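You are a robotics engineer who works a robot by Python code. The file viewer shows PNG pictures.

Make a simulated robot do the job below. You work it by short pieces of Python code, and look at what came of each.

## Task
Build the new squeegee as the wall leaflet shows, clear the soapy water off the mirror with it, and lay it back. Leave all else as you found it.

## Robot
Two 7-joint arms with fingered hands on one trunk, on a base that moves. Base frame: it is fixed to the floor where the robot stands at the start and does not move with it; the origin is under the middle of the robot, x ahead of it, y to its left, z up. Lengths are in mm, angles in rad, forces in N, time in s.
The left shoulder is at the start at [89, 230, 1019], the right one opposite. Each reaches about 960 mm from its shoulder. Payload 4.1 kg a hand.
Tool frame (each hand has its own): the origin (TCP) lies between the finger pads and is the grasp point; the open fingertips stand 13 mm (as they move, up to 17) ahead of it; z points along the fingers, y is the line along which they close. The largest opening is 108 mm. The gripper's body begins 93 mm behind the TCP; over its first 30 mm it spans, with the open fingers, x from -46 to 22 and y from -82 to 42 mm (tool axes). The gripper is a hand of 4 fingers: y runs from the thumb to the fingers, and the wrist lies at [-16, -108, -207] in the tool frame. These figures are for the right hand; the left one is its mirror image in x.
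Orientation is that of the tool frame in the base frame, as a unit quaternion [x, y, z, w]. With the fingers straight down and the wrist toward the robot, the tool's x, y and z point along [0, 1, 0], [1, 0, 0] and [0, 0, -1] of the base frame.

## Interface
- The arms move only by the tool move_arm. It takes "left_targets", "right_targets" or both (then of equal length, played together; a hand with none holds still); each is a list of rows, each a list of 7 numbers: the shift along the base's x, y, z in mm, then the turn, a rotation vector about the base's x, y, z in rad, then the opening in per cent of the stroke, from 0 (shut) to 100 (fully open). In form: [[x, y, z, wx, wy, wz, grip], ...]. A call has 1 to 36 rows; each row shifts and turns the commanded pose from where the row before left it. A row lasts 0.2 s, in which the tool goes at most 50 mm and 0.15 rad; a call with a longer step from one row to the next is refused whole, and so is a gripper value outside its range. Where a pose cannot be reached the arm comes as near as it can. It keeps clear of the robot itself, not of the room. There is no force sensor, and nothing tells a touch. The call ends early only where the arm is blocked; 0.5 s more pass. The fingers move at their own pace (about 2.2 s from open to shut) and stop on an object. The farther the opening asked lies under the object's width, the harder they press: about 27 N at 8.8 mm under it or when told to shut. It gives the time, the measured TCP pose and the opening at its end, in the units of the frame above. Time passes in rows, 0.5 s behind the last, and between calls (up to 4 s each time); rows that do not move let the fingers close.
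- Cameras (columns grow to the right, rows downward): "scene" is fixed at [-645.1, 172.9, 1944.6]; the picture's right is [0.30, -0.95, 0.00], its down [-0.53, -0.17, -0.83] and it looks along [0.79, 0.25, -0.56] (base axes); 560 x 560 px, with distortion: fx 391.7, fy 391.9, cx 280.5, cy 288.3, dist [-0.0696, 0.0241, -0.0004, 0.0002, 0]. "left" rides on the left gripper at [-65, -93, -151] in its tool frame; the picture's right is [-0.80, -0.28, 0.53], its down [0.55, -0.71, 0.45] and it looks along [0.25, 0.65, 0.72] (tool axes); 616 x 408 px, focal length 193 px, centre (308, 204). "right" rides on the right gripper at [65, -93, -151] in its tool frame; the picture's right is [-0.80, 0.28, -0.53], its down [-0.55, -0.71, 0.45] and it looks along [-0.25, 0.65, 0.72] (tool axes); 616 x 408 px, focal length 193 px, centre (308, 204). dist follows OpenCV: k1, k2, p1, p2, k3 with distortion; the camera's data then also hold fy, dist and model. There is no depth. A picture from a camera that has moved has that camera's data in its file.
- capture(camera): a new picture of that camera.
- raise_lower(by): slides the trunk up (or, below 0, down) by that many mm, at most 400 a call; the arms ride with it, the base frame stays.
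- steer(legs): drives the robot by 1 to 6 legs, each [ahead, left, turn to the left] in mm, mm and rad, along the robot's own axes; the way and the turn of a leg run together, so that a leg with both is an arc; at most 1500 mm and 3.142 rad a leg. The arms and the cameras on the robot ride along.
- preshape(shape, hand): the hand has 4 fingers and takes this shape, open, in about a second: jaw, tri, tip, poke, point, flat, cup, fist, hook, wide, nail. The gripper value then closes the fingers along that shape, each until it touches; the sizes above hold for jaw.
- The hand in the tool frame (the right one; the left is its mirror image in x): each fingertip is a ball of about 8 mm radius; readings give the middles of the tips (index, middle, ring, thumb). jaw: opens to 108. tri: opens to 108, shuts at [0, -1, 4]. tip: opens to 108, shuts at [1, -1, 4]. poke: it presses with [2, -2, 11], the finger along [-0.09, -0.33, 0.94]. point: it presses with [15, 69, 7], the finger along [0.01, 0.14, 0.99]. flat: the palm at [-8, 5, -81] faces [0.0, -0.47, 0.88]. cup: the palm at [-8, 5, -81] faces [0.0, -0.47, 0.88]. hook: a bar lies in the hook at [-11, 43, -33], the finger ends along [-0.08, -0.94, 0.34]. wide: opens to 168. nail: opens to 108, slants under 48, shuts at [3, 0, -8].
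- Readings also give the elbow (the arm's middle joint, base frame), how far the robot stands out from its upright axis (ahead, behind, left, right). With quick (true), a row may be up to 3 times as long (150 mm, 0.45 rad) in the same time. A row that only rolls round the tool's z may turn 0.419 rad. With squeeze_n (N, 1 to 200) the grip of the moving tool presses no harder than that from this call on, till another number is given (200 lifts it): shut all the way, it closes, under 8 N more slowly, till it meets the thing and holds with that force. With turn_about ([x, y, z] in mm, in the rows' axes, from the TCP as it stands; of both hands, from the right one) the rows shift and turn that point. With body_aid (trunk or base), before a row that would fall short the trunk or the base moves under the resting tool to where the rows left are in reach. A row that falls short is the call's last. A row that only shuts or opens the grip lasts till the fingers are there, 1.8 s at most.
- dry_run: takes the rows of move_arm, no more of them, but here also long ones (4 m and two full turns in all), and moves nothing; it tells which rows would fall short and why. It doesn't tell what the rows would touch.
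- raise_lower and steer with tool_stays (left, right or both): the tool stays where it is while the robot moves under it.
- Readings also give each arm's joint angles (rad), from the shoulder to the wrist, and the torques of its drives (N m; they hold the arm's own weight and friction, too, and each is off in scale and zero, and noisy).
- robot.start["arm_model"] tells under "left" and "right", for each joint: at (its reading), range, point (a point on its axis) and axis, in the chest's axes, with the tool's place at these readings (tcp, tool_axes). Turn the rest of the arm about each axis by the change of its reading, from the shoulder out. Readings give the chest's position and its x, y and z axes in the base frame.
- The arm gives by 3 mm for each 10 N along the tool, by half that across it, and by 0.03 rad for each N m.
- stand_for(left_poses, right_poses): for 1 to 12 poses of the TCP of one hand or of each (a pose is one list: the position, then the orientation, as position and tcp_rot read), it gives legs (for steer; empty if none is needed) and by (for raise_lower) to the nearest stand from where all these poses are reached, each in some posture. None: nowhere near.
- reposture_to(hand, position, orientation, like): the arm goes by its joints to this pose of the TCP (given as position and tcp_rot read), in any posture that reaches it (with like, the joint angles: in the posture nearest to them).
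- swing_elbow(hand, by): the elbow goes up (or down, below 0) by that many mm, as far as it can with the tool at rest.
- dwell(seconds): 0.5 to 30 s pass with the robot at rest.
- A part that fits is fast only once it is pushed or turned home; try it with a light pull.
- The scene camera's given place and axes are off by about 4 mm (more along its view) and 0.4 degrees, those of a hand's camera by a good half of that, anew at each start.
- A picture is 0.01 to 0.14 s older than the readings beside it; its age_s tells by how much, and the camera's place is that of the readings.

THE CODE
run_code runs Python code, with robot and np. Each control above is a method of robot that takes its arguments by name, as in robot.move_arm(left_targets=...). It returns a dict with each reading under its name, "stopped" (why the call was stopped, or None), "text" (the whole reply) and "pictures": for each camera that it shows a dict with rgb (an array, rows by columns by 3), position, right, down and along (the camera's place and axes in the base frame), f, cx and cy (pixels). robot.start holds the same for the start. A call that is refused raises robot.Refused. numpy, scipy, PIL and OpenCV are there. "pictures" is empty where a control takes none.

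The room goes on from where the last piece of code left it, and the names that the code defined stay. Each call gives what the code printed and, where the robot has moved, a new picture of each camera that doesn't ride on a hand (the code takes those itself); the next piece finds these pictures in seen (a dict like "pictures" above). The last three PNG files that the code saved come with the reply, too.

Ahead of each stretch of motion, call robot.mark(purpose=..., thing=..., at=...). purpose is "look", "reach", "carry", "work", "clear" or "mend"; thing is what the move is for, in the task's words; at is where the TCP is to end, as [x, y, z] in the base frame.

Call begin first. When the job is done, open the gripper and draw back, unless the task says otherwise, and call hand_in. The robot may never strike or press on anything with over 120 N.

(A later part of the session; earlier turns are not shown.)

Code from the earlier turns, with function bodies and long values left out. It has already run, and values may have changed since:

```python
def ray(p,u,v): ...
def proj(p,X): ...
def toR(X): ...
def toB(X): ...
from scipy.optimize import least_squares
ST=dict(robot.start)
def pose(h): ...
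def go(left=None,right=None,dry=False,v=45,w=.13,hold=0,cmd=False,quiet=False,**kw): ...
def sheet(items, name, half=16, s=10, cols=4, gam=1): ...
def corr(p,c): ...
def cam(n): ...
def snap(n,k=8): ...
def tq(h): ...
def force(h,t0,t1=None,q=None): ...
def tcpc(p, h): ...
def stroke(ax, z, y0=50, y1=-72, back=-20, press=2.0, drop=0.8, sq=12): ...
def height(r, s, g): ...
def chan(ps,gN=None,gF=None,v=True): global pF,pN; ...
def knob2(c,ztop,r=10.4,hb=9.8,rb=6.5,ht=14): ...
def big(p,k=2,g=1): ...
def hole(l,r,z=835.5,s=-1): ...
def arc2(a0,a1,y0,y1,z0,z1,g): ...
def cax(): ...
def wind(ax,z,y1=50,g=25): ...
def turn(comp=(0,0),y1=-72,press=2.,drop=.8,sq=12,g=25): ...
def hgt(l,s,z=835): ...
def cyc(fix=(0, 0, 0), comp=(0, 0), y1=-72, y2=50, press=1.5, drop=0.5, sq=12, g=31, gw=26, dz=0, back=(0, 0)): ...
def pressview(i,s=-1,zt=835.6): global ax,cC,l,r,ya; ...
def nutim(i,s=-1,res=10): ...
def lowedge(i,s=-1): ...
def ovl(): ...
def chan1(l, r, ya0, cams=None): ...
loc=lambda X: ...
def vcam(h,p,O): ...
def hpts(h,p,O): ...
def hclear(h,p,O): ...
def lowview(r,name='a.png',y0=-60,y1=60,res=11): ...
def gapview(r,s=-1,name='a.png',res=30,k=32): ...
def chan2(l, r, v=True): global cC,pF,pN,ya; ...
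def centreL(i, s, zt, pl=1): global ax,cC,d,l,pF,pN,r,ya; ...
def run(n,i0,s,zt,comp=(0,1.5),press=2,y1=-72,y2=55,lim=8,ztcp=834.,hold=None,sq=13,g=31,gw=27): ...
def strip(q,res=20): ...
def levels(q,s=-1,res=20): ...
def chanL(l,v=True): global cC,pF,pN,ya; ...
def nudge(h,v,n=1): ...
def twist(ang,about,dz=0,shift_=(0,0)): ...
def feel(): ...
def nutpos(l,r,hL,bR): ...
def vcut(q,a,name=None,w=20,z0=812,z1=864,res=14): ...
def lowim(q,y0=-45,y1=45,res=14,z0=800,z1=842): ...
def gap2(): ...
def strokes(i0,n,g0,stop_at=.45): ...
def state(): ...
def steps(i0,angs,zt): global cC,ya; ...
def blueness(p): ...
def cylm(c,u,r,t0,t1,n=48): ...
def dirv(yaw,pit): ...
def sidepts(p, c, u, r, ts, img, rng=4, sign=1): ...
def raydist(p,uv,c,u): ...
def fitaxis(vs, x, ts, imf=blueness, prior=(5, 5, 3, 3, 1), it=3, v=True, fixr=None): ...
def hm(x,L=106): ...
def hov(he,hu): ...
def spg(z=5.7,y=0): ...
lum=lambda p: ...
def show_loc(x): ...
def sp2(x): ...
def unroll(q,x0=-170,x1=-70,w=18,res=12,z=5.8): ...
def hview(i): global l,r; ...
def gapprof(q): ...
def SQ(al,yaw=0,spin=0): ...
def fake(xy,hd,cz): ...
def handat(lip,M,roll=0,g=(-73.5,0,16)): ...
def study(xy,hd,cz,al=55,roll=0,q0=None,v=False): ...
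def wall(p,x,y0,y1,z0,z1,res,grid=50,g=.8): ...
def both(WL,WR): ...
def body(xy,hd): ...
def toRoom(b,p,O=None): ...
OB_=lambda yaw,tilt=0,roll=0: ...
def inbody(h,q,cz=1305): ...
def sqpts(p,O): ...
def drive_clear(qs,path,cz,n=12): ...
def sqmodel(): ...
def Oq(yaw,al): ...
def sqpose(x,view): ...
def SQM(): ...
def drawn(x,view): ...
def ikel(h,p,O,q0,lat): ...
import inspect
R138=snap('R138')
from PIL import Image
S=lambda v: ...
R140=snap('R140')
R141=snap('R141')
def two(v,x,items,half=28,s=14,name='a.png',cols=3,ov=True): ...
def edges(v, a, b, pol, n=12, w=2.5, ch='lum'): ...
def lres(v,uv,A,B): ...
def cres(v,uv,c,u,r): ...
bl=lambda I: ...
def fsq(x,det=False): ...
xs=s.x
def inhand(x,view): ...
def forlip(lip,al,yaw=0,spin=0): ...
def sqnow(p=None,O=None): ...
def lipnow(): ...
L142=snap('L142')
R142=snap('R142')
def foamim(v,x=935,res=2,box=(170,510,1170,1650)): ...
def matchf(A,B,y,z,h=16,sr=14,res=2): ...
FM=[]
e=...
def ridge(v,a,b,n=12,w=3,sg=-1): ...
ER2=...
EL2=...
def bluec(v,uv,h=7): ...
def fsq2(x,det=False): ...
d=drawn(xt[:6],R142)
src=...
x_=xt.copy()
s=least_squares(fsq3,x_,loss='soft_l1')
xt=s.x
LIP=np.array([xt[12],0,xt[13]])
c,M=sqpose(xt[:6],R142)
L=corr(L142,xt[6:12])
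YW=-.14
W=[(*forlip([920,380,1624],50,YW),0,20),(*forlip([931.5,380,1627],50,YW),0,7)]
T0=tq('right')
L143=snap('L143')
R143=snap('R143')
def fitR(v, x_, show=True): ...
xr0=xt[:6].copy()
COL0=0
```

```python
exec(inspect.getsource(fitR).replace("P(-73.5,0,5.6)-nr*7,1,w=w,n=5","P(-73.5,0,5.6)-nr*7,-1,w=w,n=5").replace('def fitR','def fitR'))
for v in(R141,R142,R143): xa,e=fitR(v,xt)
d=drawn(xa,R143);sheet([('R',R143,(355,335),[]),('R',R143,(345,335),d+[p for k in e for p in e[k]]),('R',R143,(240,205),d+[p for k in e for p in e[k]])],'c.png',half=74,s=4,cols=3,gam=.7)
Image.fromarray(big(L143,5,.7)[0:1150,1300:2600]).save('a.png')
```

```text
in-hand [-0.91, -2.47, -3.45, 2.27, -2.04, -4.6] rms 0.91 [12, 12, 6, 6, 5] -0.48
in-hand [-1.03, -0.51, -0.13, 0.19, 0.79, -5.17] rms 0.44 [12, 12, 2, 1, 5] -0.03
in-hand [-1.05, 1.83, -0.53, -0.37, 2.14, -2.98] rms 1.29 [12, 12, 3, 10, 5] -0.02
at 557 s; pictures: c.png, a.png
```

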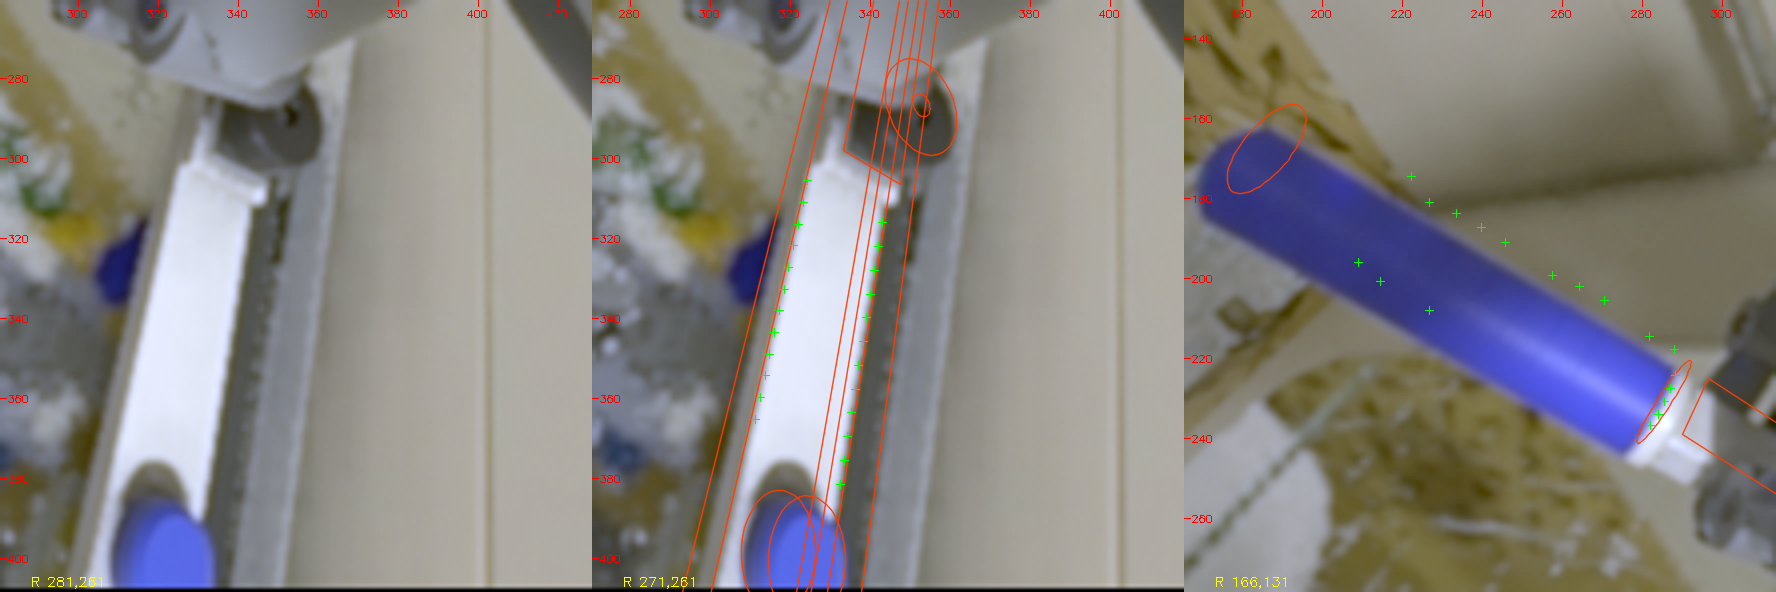

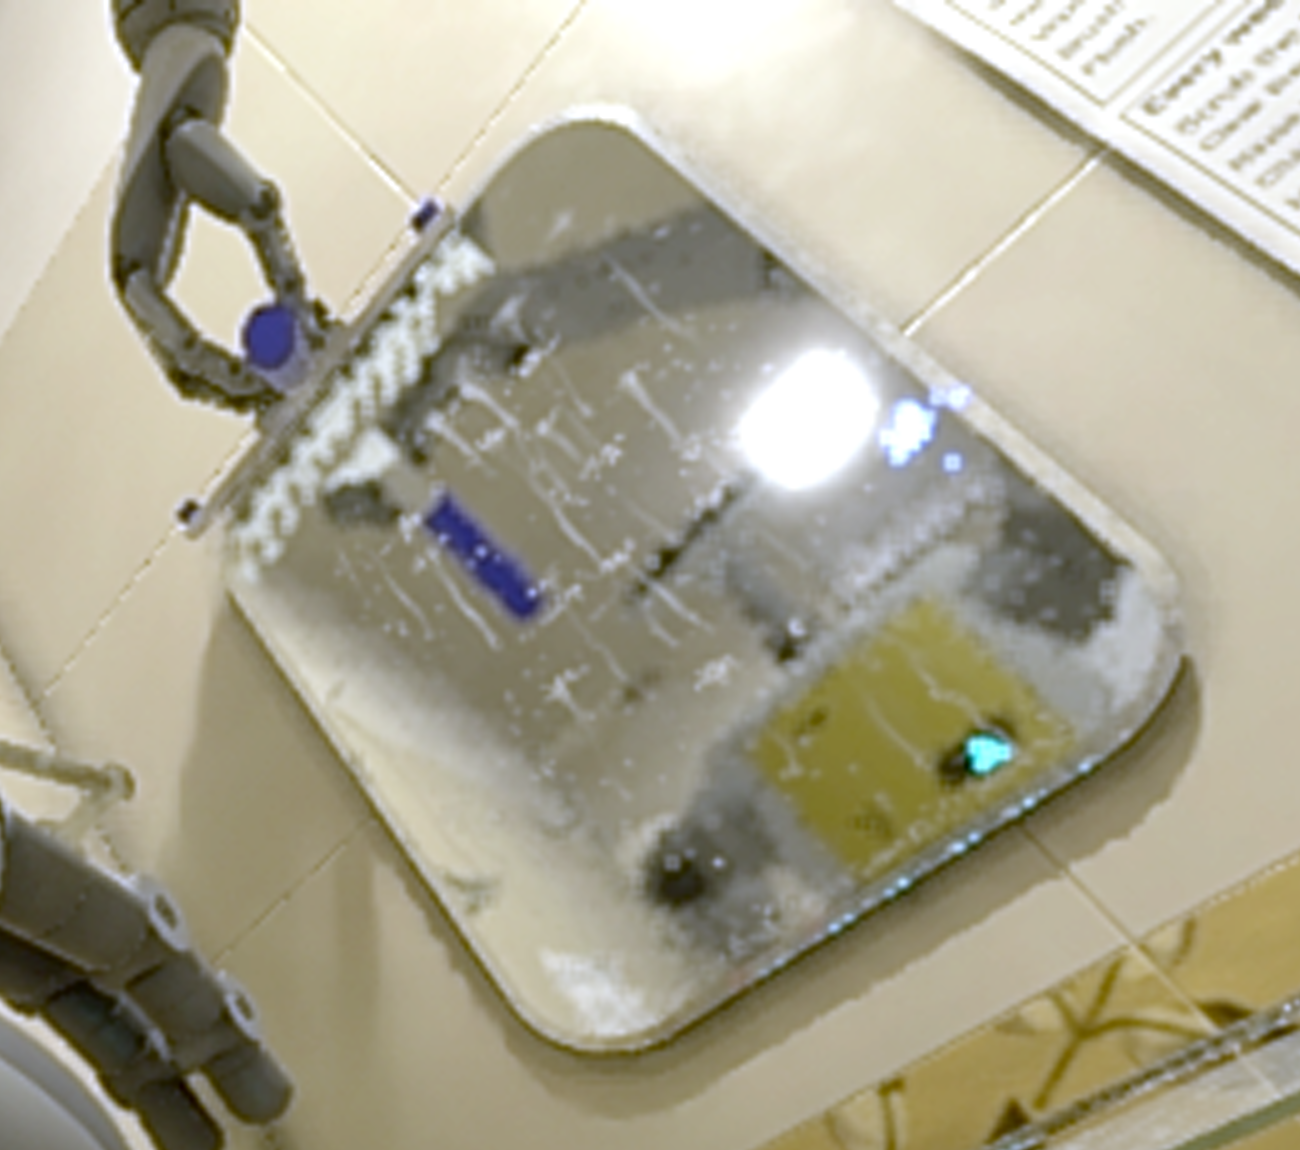

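```python
def fitR(v,x_,show=True):
    x_=np.array(x_[:6],float);hw=10.26
    for it in range(3):
        c,M=sqpose(x_,v);P=lambda *a:proj(v,toB(c+M@np.array(a,float)))[0];w=6 if it==0 else 2.5
        e={'tl':edges(v,P(-hw,-44,0),P(-hw,-85,0),1,w=w),'tr':edges(v,P(hw,-44,0),P(hw,-88,0),-1,w=w)}
        a,b=P(-78,0,5.6),P(-160,0,5.6);d=(b-a)/np.linalg.norm(b-a);nr=np.array([d[1],-d[0]]);rg=lambda I:I[...,0]+I[...,1]
        e['h1']=edges(v,b+nr*13,a+nr*12.4,-1,w=w,ch=rg,n=16);e['h2']=edges(v,b-nr*13,a-nr*12.4,1,w=w,ch=rg,n=16)
        e['col']=edges(v,P(-73.5,0,5.6)+nr*7,P(-73.5,0,5.6)-nr*7,-1,w=w,n=5)
        def f(x):
            c,M=sqpose(x,v);S=lambda *a:c+M@np.array(a,float);ln=lambda uv,X,Z:lres(v,uv,S(X,-100,Z),S(X,100,Z))
            return np.r_[ln(e['tl'],-hw,0)/.2,ln(e['tr'],hw,0)/.2,cres(v,np.r_[e['h1'],e['h2']],S(-120,0,5.6),M[:,0],11.66)/.4,((proj(v,toB(S(-73.5,0,5.6)))[0]-e['col'].mean(0))@d-COL0)/.2,(x-xr0)/[1.,.5,.7,1.,3,3]]
        x_=least_squares(f,x_,loss='cauchy' if it else 'soft_l1').x
    if show: print('in-hand',x_.round(2).tolist(),'med',np.median(np.abs(f(x_))).round(2),[len(k) for k in e.values()],f(x_)[-7].round(2))
    return x_,e
for v in(R138,R140,R141,R142,R143): xa,e=fitR(v,xt)
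c,M=sqpose(xa,R143);print([c+M@(LIP+[0,s_*111,0]) for s_ in(1,-1)])
d=drawn(xa,R143);sheet([('R',R143,(345,335),[]),('R',R143,(345,335),d),('R',R143,(240,205),d+[p for k in e for p in e[k]])],'c.png',half=74,s=4,cols=3,gam=.7)
L=corr(L143,xt[6:12]);sheet([('L',L,(325,75),[]),('L',L,(325,75),d)],'a.png',half=44,s=10,cols=2,gam=.7)
Image.fromarray(wall(R143,xt[17],270,470,1590,1660,8,grid=10)).save('b.png')
```

```text
in-hand [-2.12, -0.82, -1.07, 1.91, 0.63, -1.65] med 0.34 [12, 12, 16, 16, 5] 4.05
in-hand [-1.86, -1.1, -1.08, 1.63, 0.76, -2.13] med 0.4 [12, 12, 16, 16, 5] 3.53
in-hand [-1.0, -0.67, -1.43, 1.63, -0.76, -5.05] med 0.16 [12, 12, 16, 16, 5] 0.18
in-hand [-1.12, -1.15, -1.2, 1.66, -0.35, -4.34] med 0.13 [12, 12, 16, 16, 5] 0.31
in-hand [-1.9, -1.24, -1.16, 2.22, 0.75, -1.23] med 0.14 [12, 12, 16, 16, 5] 3.5
[array([ 926.5,  496.5, 1620. ]), array([ 935.8,  274.8, 1627.1])]
at 557 s; pictures: c.png, a.png, b.png
```

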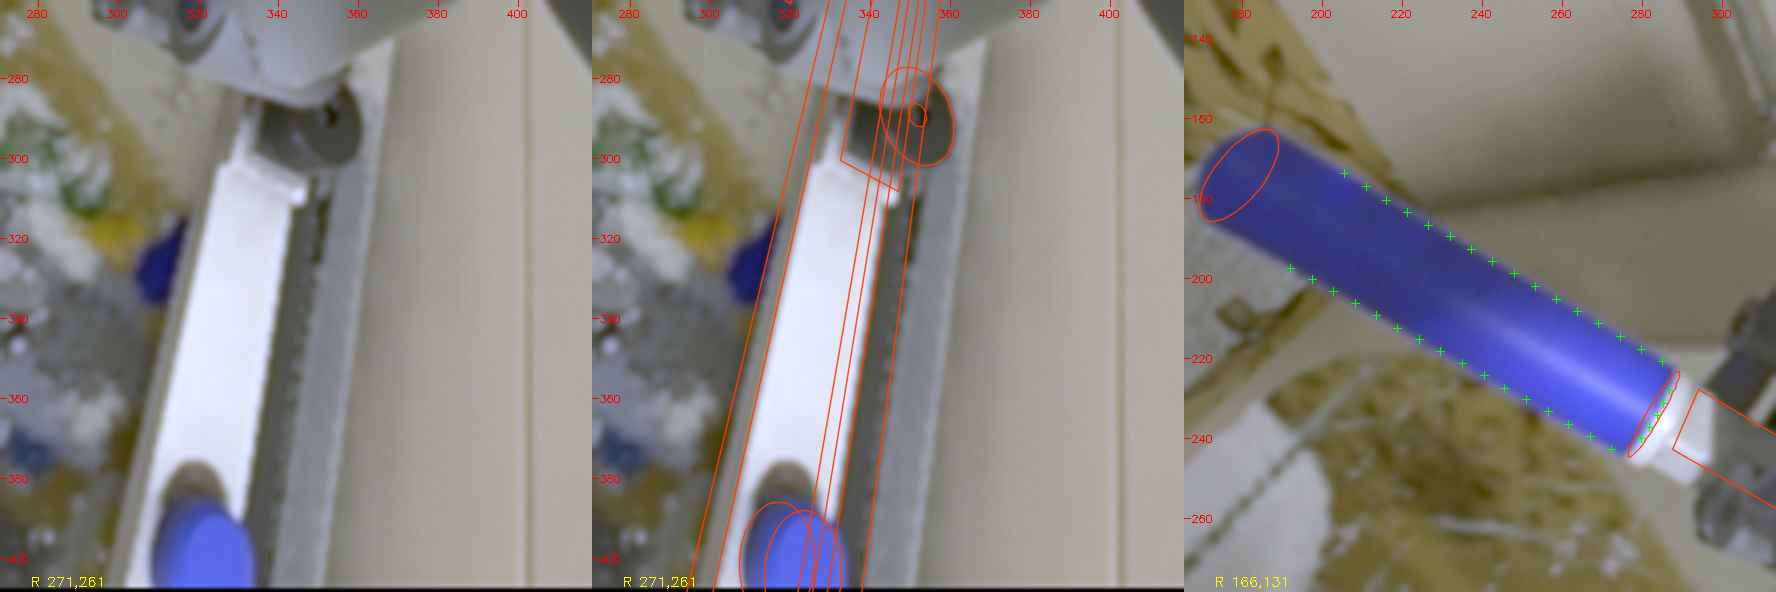

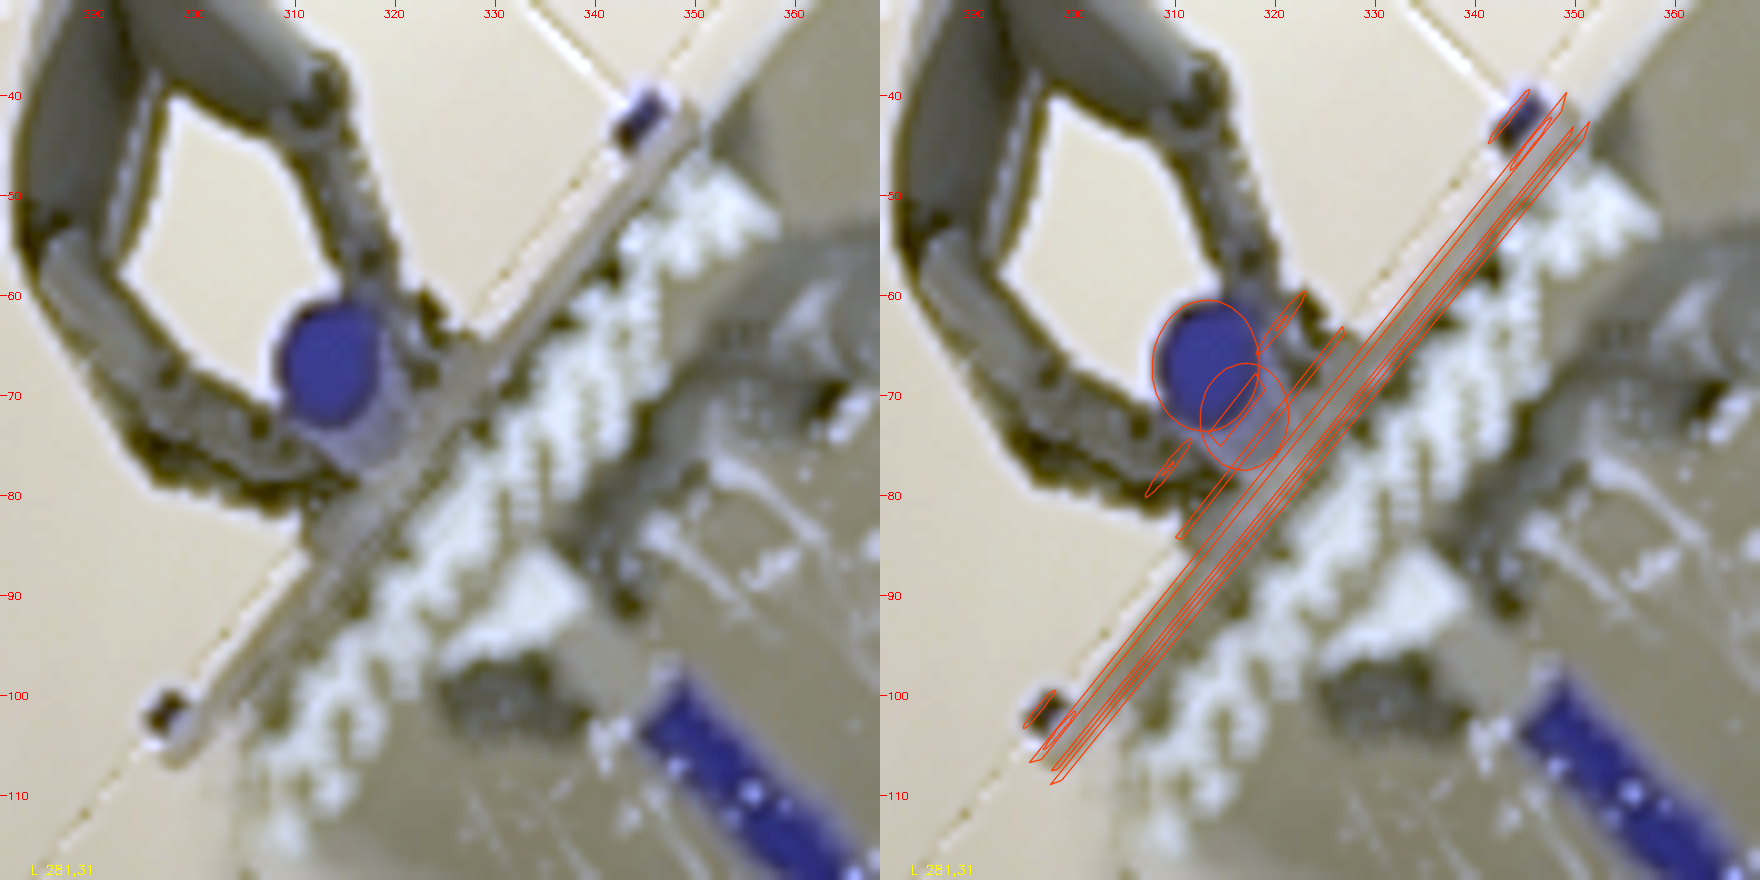

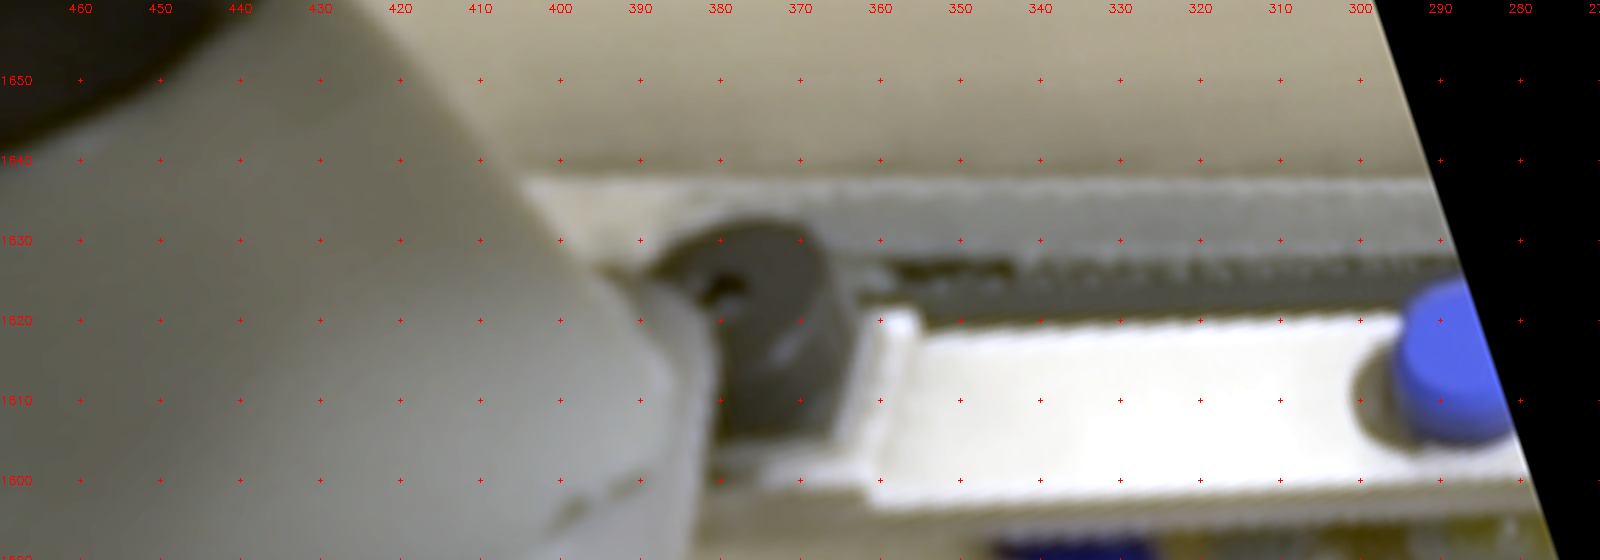

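```python
xn=xa.copy();xn[5]=-2.5;IH=inhand(xn,R143)
def state2(n,im=True):
    global xa
    Rv=snap('R%d'%n);Lv=snap('L%d'%n);xa,e=fitR(Rv,xa);c,M=sqpose(xa,Rv);a,b=[c+M@(LIP+[0,s_*111,0]) for s_ in(1,-1)]
    print('lip L',a,'R',b,'alpha',np.degrees(np.arctan2(M[0,0],M[2,0])).round(1),'gap',ST['right_finger_gap'],ST['right_fingertips'],'tq',tq('right'))
    return Rv,corr(Lv,xt[6:12])
go(right=[(*forlip([936,380,1626],50,YW),0,3)],cmd=True,hold=1)
R144,L144=state2(144);print(force('right',T0))
d=drawn(xa,R144);sheet([('R',R144,(345,335),[]),('L',L144,(325,75),[])],'c.png',half=60,s=7,cols=2,gam=.7)
```

```text
right at [ 867.6  382.1 1591.7] err [-1.4  0.1 -2. ] rot err deg [-0.1 -0.1  0.4] gap 10.0 q [1.838, 0.52, -0.853, 1.21, 1.438, -1.304, -0.525] clear (55, 'fing', 'front')
["right joints allow a turn about the tool's z of: [2.793, -0.524]"]
in-hand [-1.66, -1.18, -1.15, 2.28, 0.39, -1.39] med 0.27 [12, 12, 16, 16, 5] 2.95
lip L [ 932.8  493.5 1622.8] R [ 936.7  271.5 1625.6] alpha 49.6 gap 10.0 [[9.8, 12.2, 4.5], [-9.8, 10.9, 3.9], [-26.7, 11.6, -0.5], [0.8, -16.0, 2.9]] tq [28.1  8.3  7.8 -1.3 -0.8  1.3  0.2]
[-1.6 -1.2 -0.7]
at 558 s; pictures: scene, c.png
```

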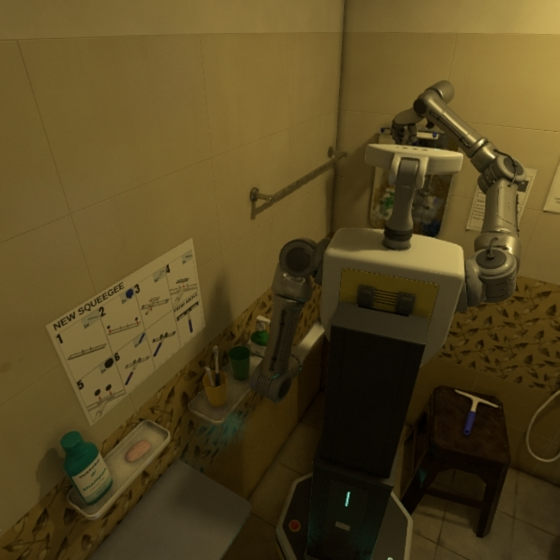

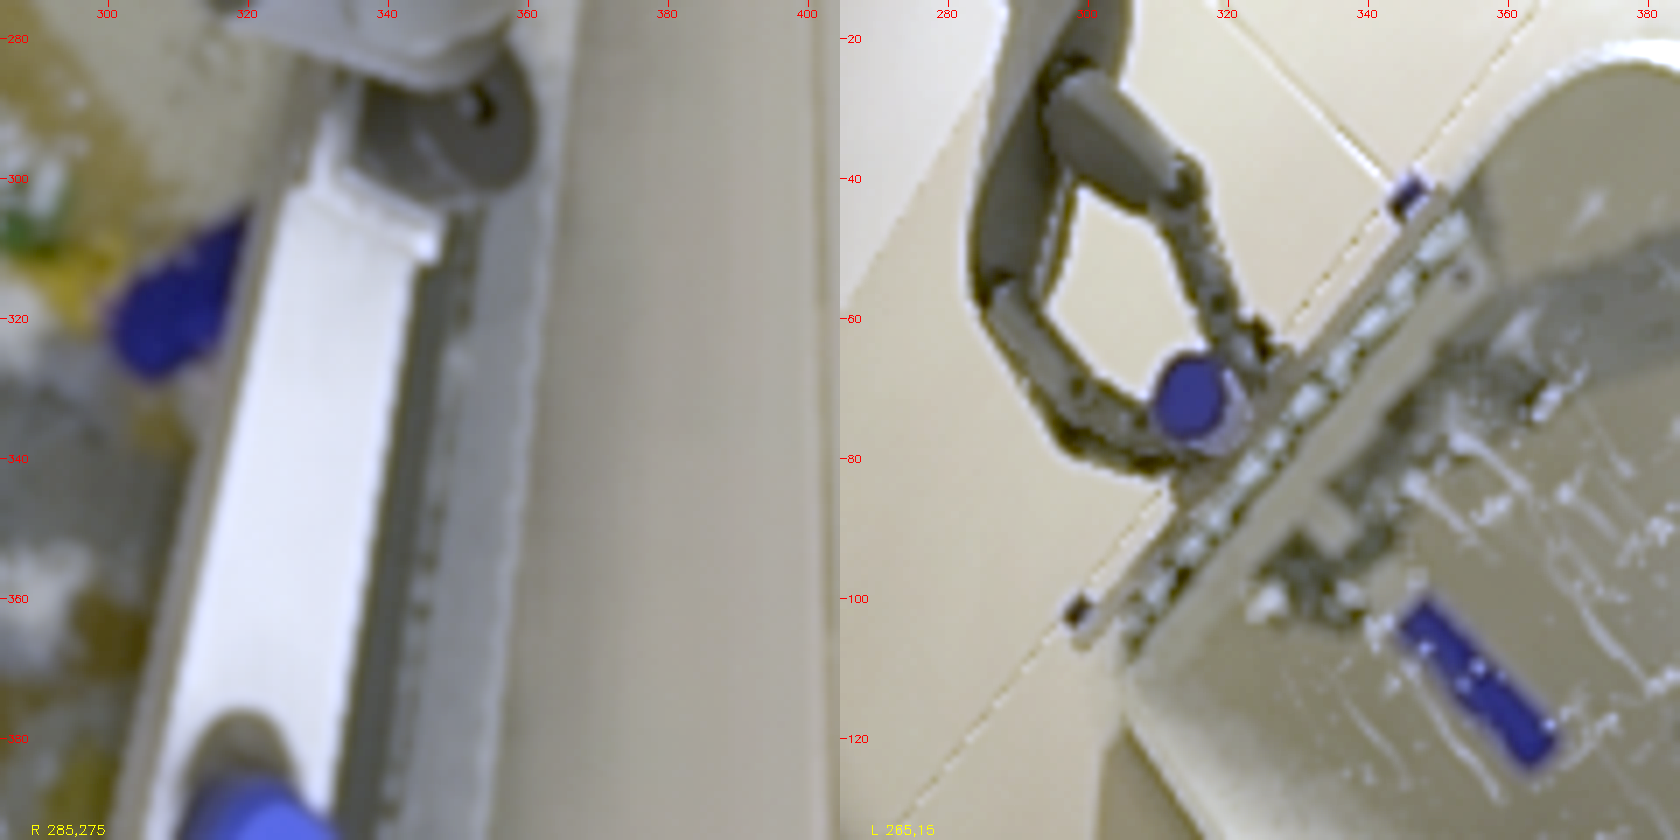

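```python
IH=inhand(xa,R144)
go(right=[(*forlip([940.3,380,1628.5],50,YW),0,3)],cmd=True,hold=1)
R145,L145=state2(145);print(force('right',T0))
d=drawn(xa,R145);sheet([('R',R145,(345,335),[]),('L',L145,(325,75),[])],'c.png',half=60,s=7,cols=2,gam=.7)
```

```text
right at [ 871.9  382.  1596.8] err [-1.2  0.1  0.7] rot err deg [ 0.2 -0.1  0. ] gap 10.0 q [1.841, 0.518, -0.852, 1.194, 1.431, -1.299, -0.513] clear (50, 'fing', 'front')
["right joints allow a turn about the tool's z of: [2.793, -0.524]"]
in-hand [-1.64, -1.18, -1.18, 2.52, -0.19, -1.05] med 0.23 [12, 12, 16, 16, 5] 2.19
lip L [ 937.1  492.6 1628.1] R [ 938.2  270.6 1628. ] alpha 49.3 gap 10.0 [[9.8, 12.2, 4.5], [-10.0, 12.2, 3.9], [-26.7, 11.6, -0.5], [0.8, -16.0, 2.9]] tq [27.7  9.2  7.2 -1.5 -1.3  1.6  0.1]
[-3.4 -0.9 -0.7]
at 559 s; pictures: scene, c.png
```

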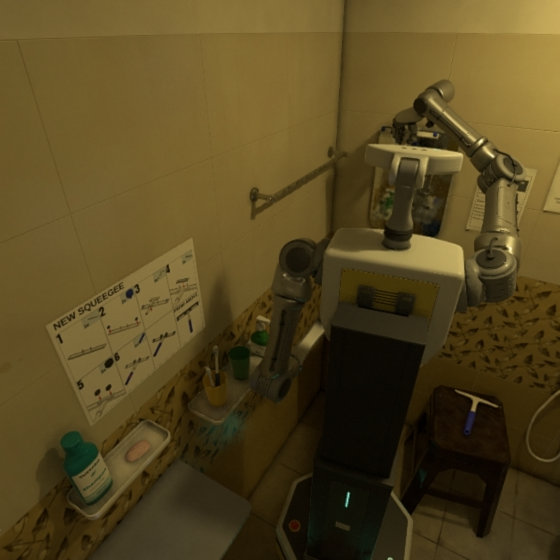

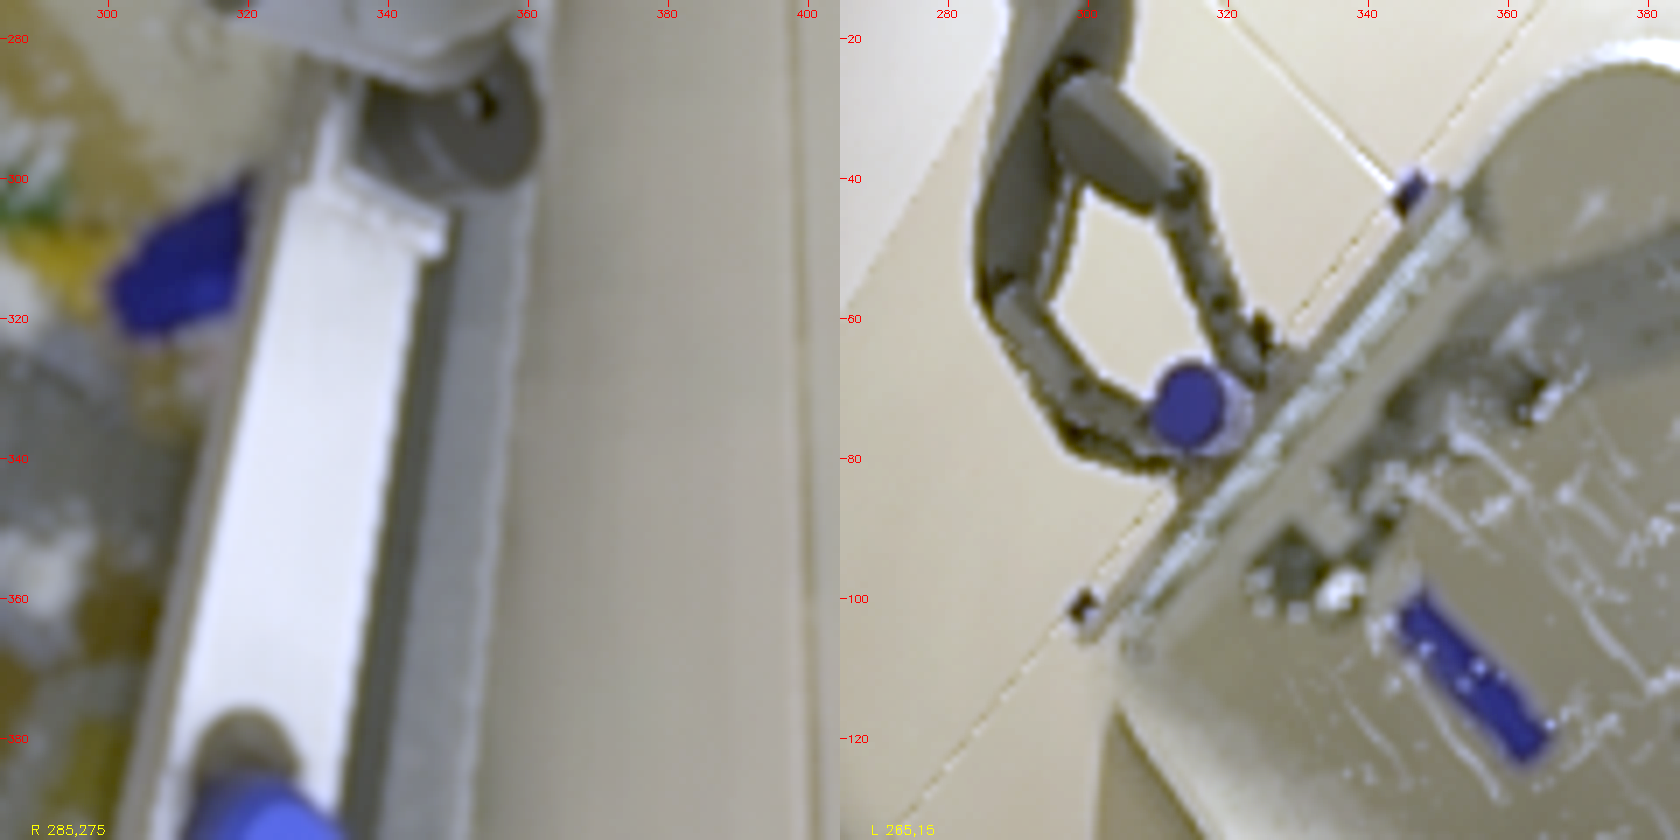

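```python
IH1=IH
go(right=[(*forlip([941.3,380,1620],50,YW),0,9),(*forlip([941.3,380,1490],50,YW),0,20)],cmd=True)
R146,L146=state2(146)
Image.fromarray(np.hstack([wall(L146,935.5,160,520,1380,1680,2.5),wall(R146,935.5,160,520,1380,1680,2.5)])).save('a.png')
Image.fromarray(big(R146,2.5,.7)).save('b.png')
```

```text
right at [ 872.5  380.8 1457.2] err [-1.7 -1.1 -0.4] rot err deg [ 0.4 -0.4  0.1] gap 10.4 q [1.599, 0.572, -0.937, 1.496, 1.262, -1.152, -0.358] clear (49, 'fing', 'front')
["right joints allow a turn about the tool's z of: [2.269, -1.047]"]
in-hand [-1.32, -1.14, -1.09, 3.48, -3.76, -2.82] med 0.29 [12, 12, 16, 16, 5] -0.72
lip L [ 937.1  488.8 1498.6] R [ 936.1  267.  1490.4] alpha 45.5 gap 10.4 [[8.2, 11.7, 3.8], [-9.9, 11.6, 2.7], [-27.0, 11.2, 0.1], [0.0, -17.1, 2.9]] tq [29.   8.3  9.3 -1.3 -1.1  1.   0.2]
at 562 s; pictures: scene, a.png, b.png
```

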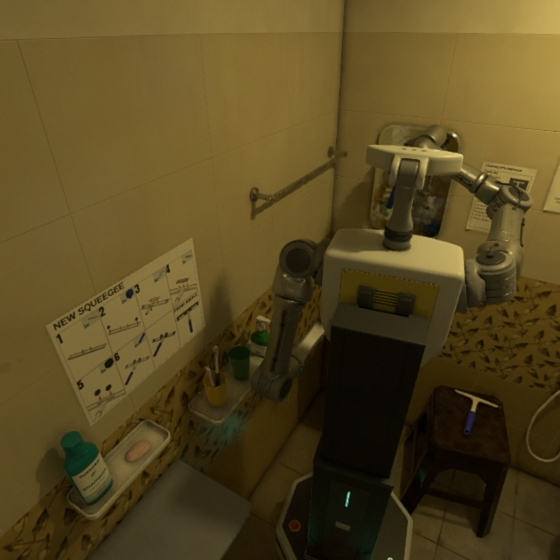

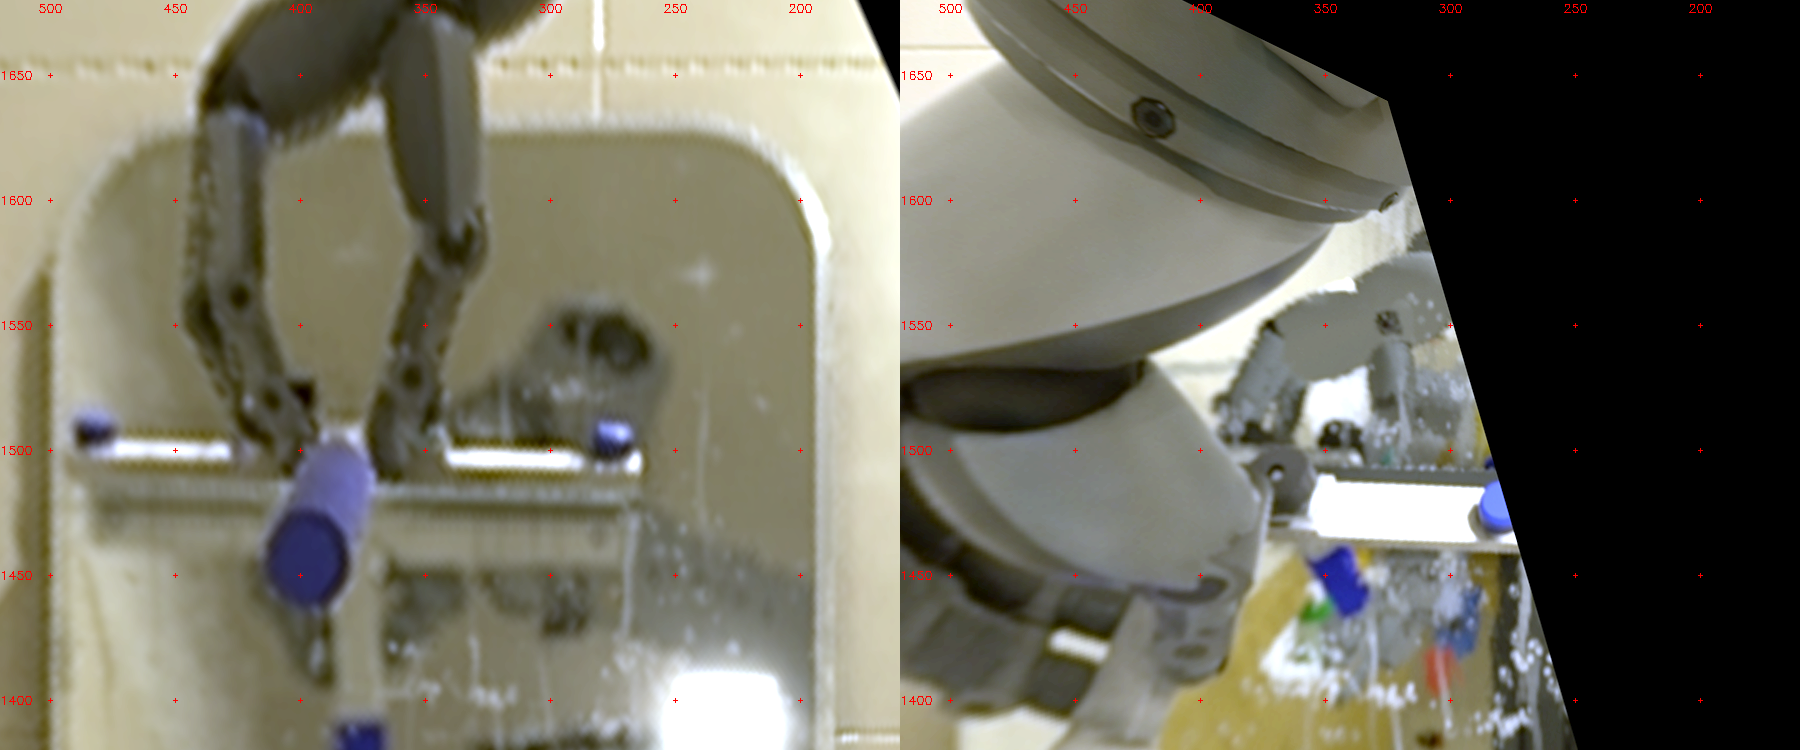

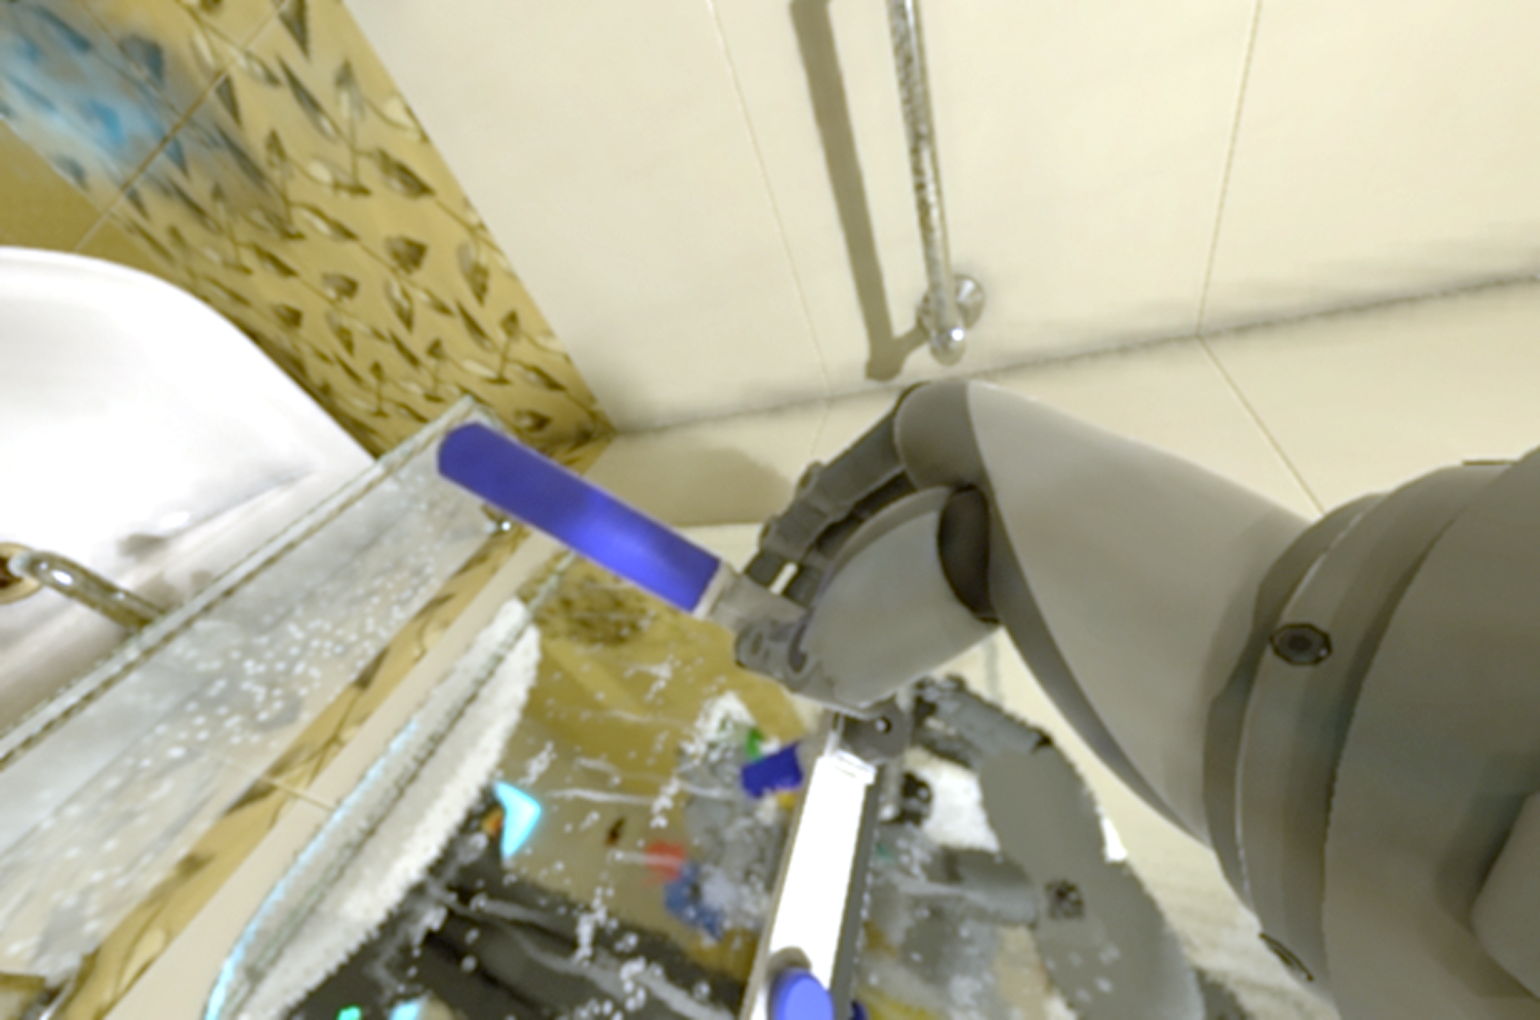

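```python
Lc=lambda n:corr(cam('L%d'%n),xt[6:12])
Image.fromarray(np.vstack([wall(v,935.5,180,510,1470,1640,4.5,grid=0) for v in(Lc(141),Lc(146))])).save('a.png')
Image.fromarray(big(R146,8,.8)[2000:3264,2700:4000]).save('b.png')
d=drawn(xa,R146);sheet([('L',L146,(345,100),[]),('L',L146,(345,100),d),('R',R146,(310,255),[]),('R',R146,(310,255),d)],'c.png',half=44,s=8,cols=2,gam=.7)
```

```text
at 562 s; pictures: a.png, b.png, c.png
```

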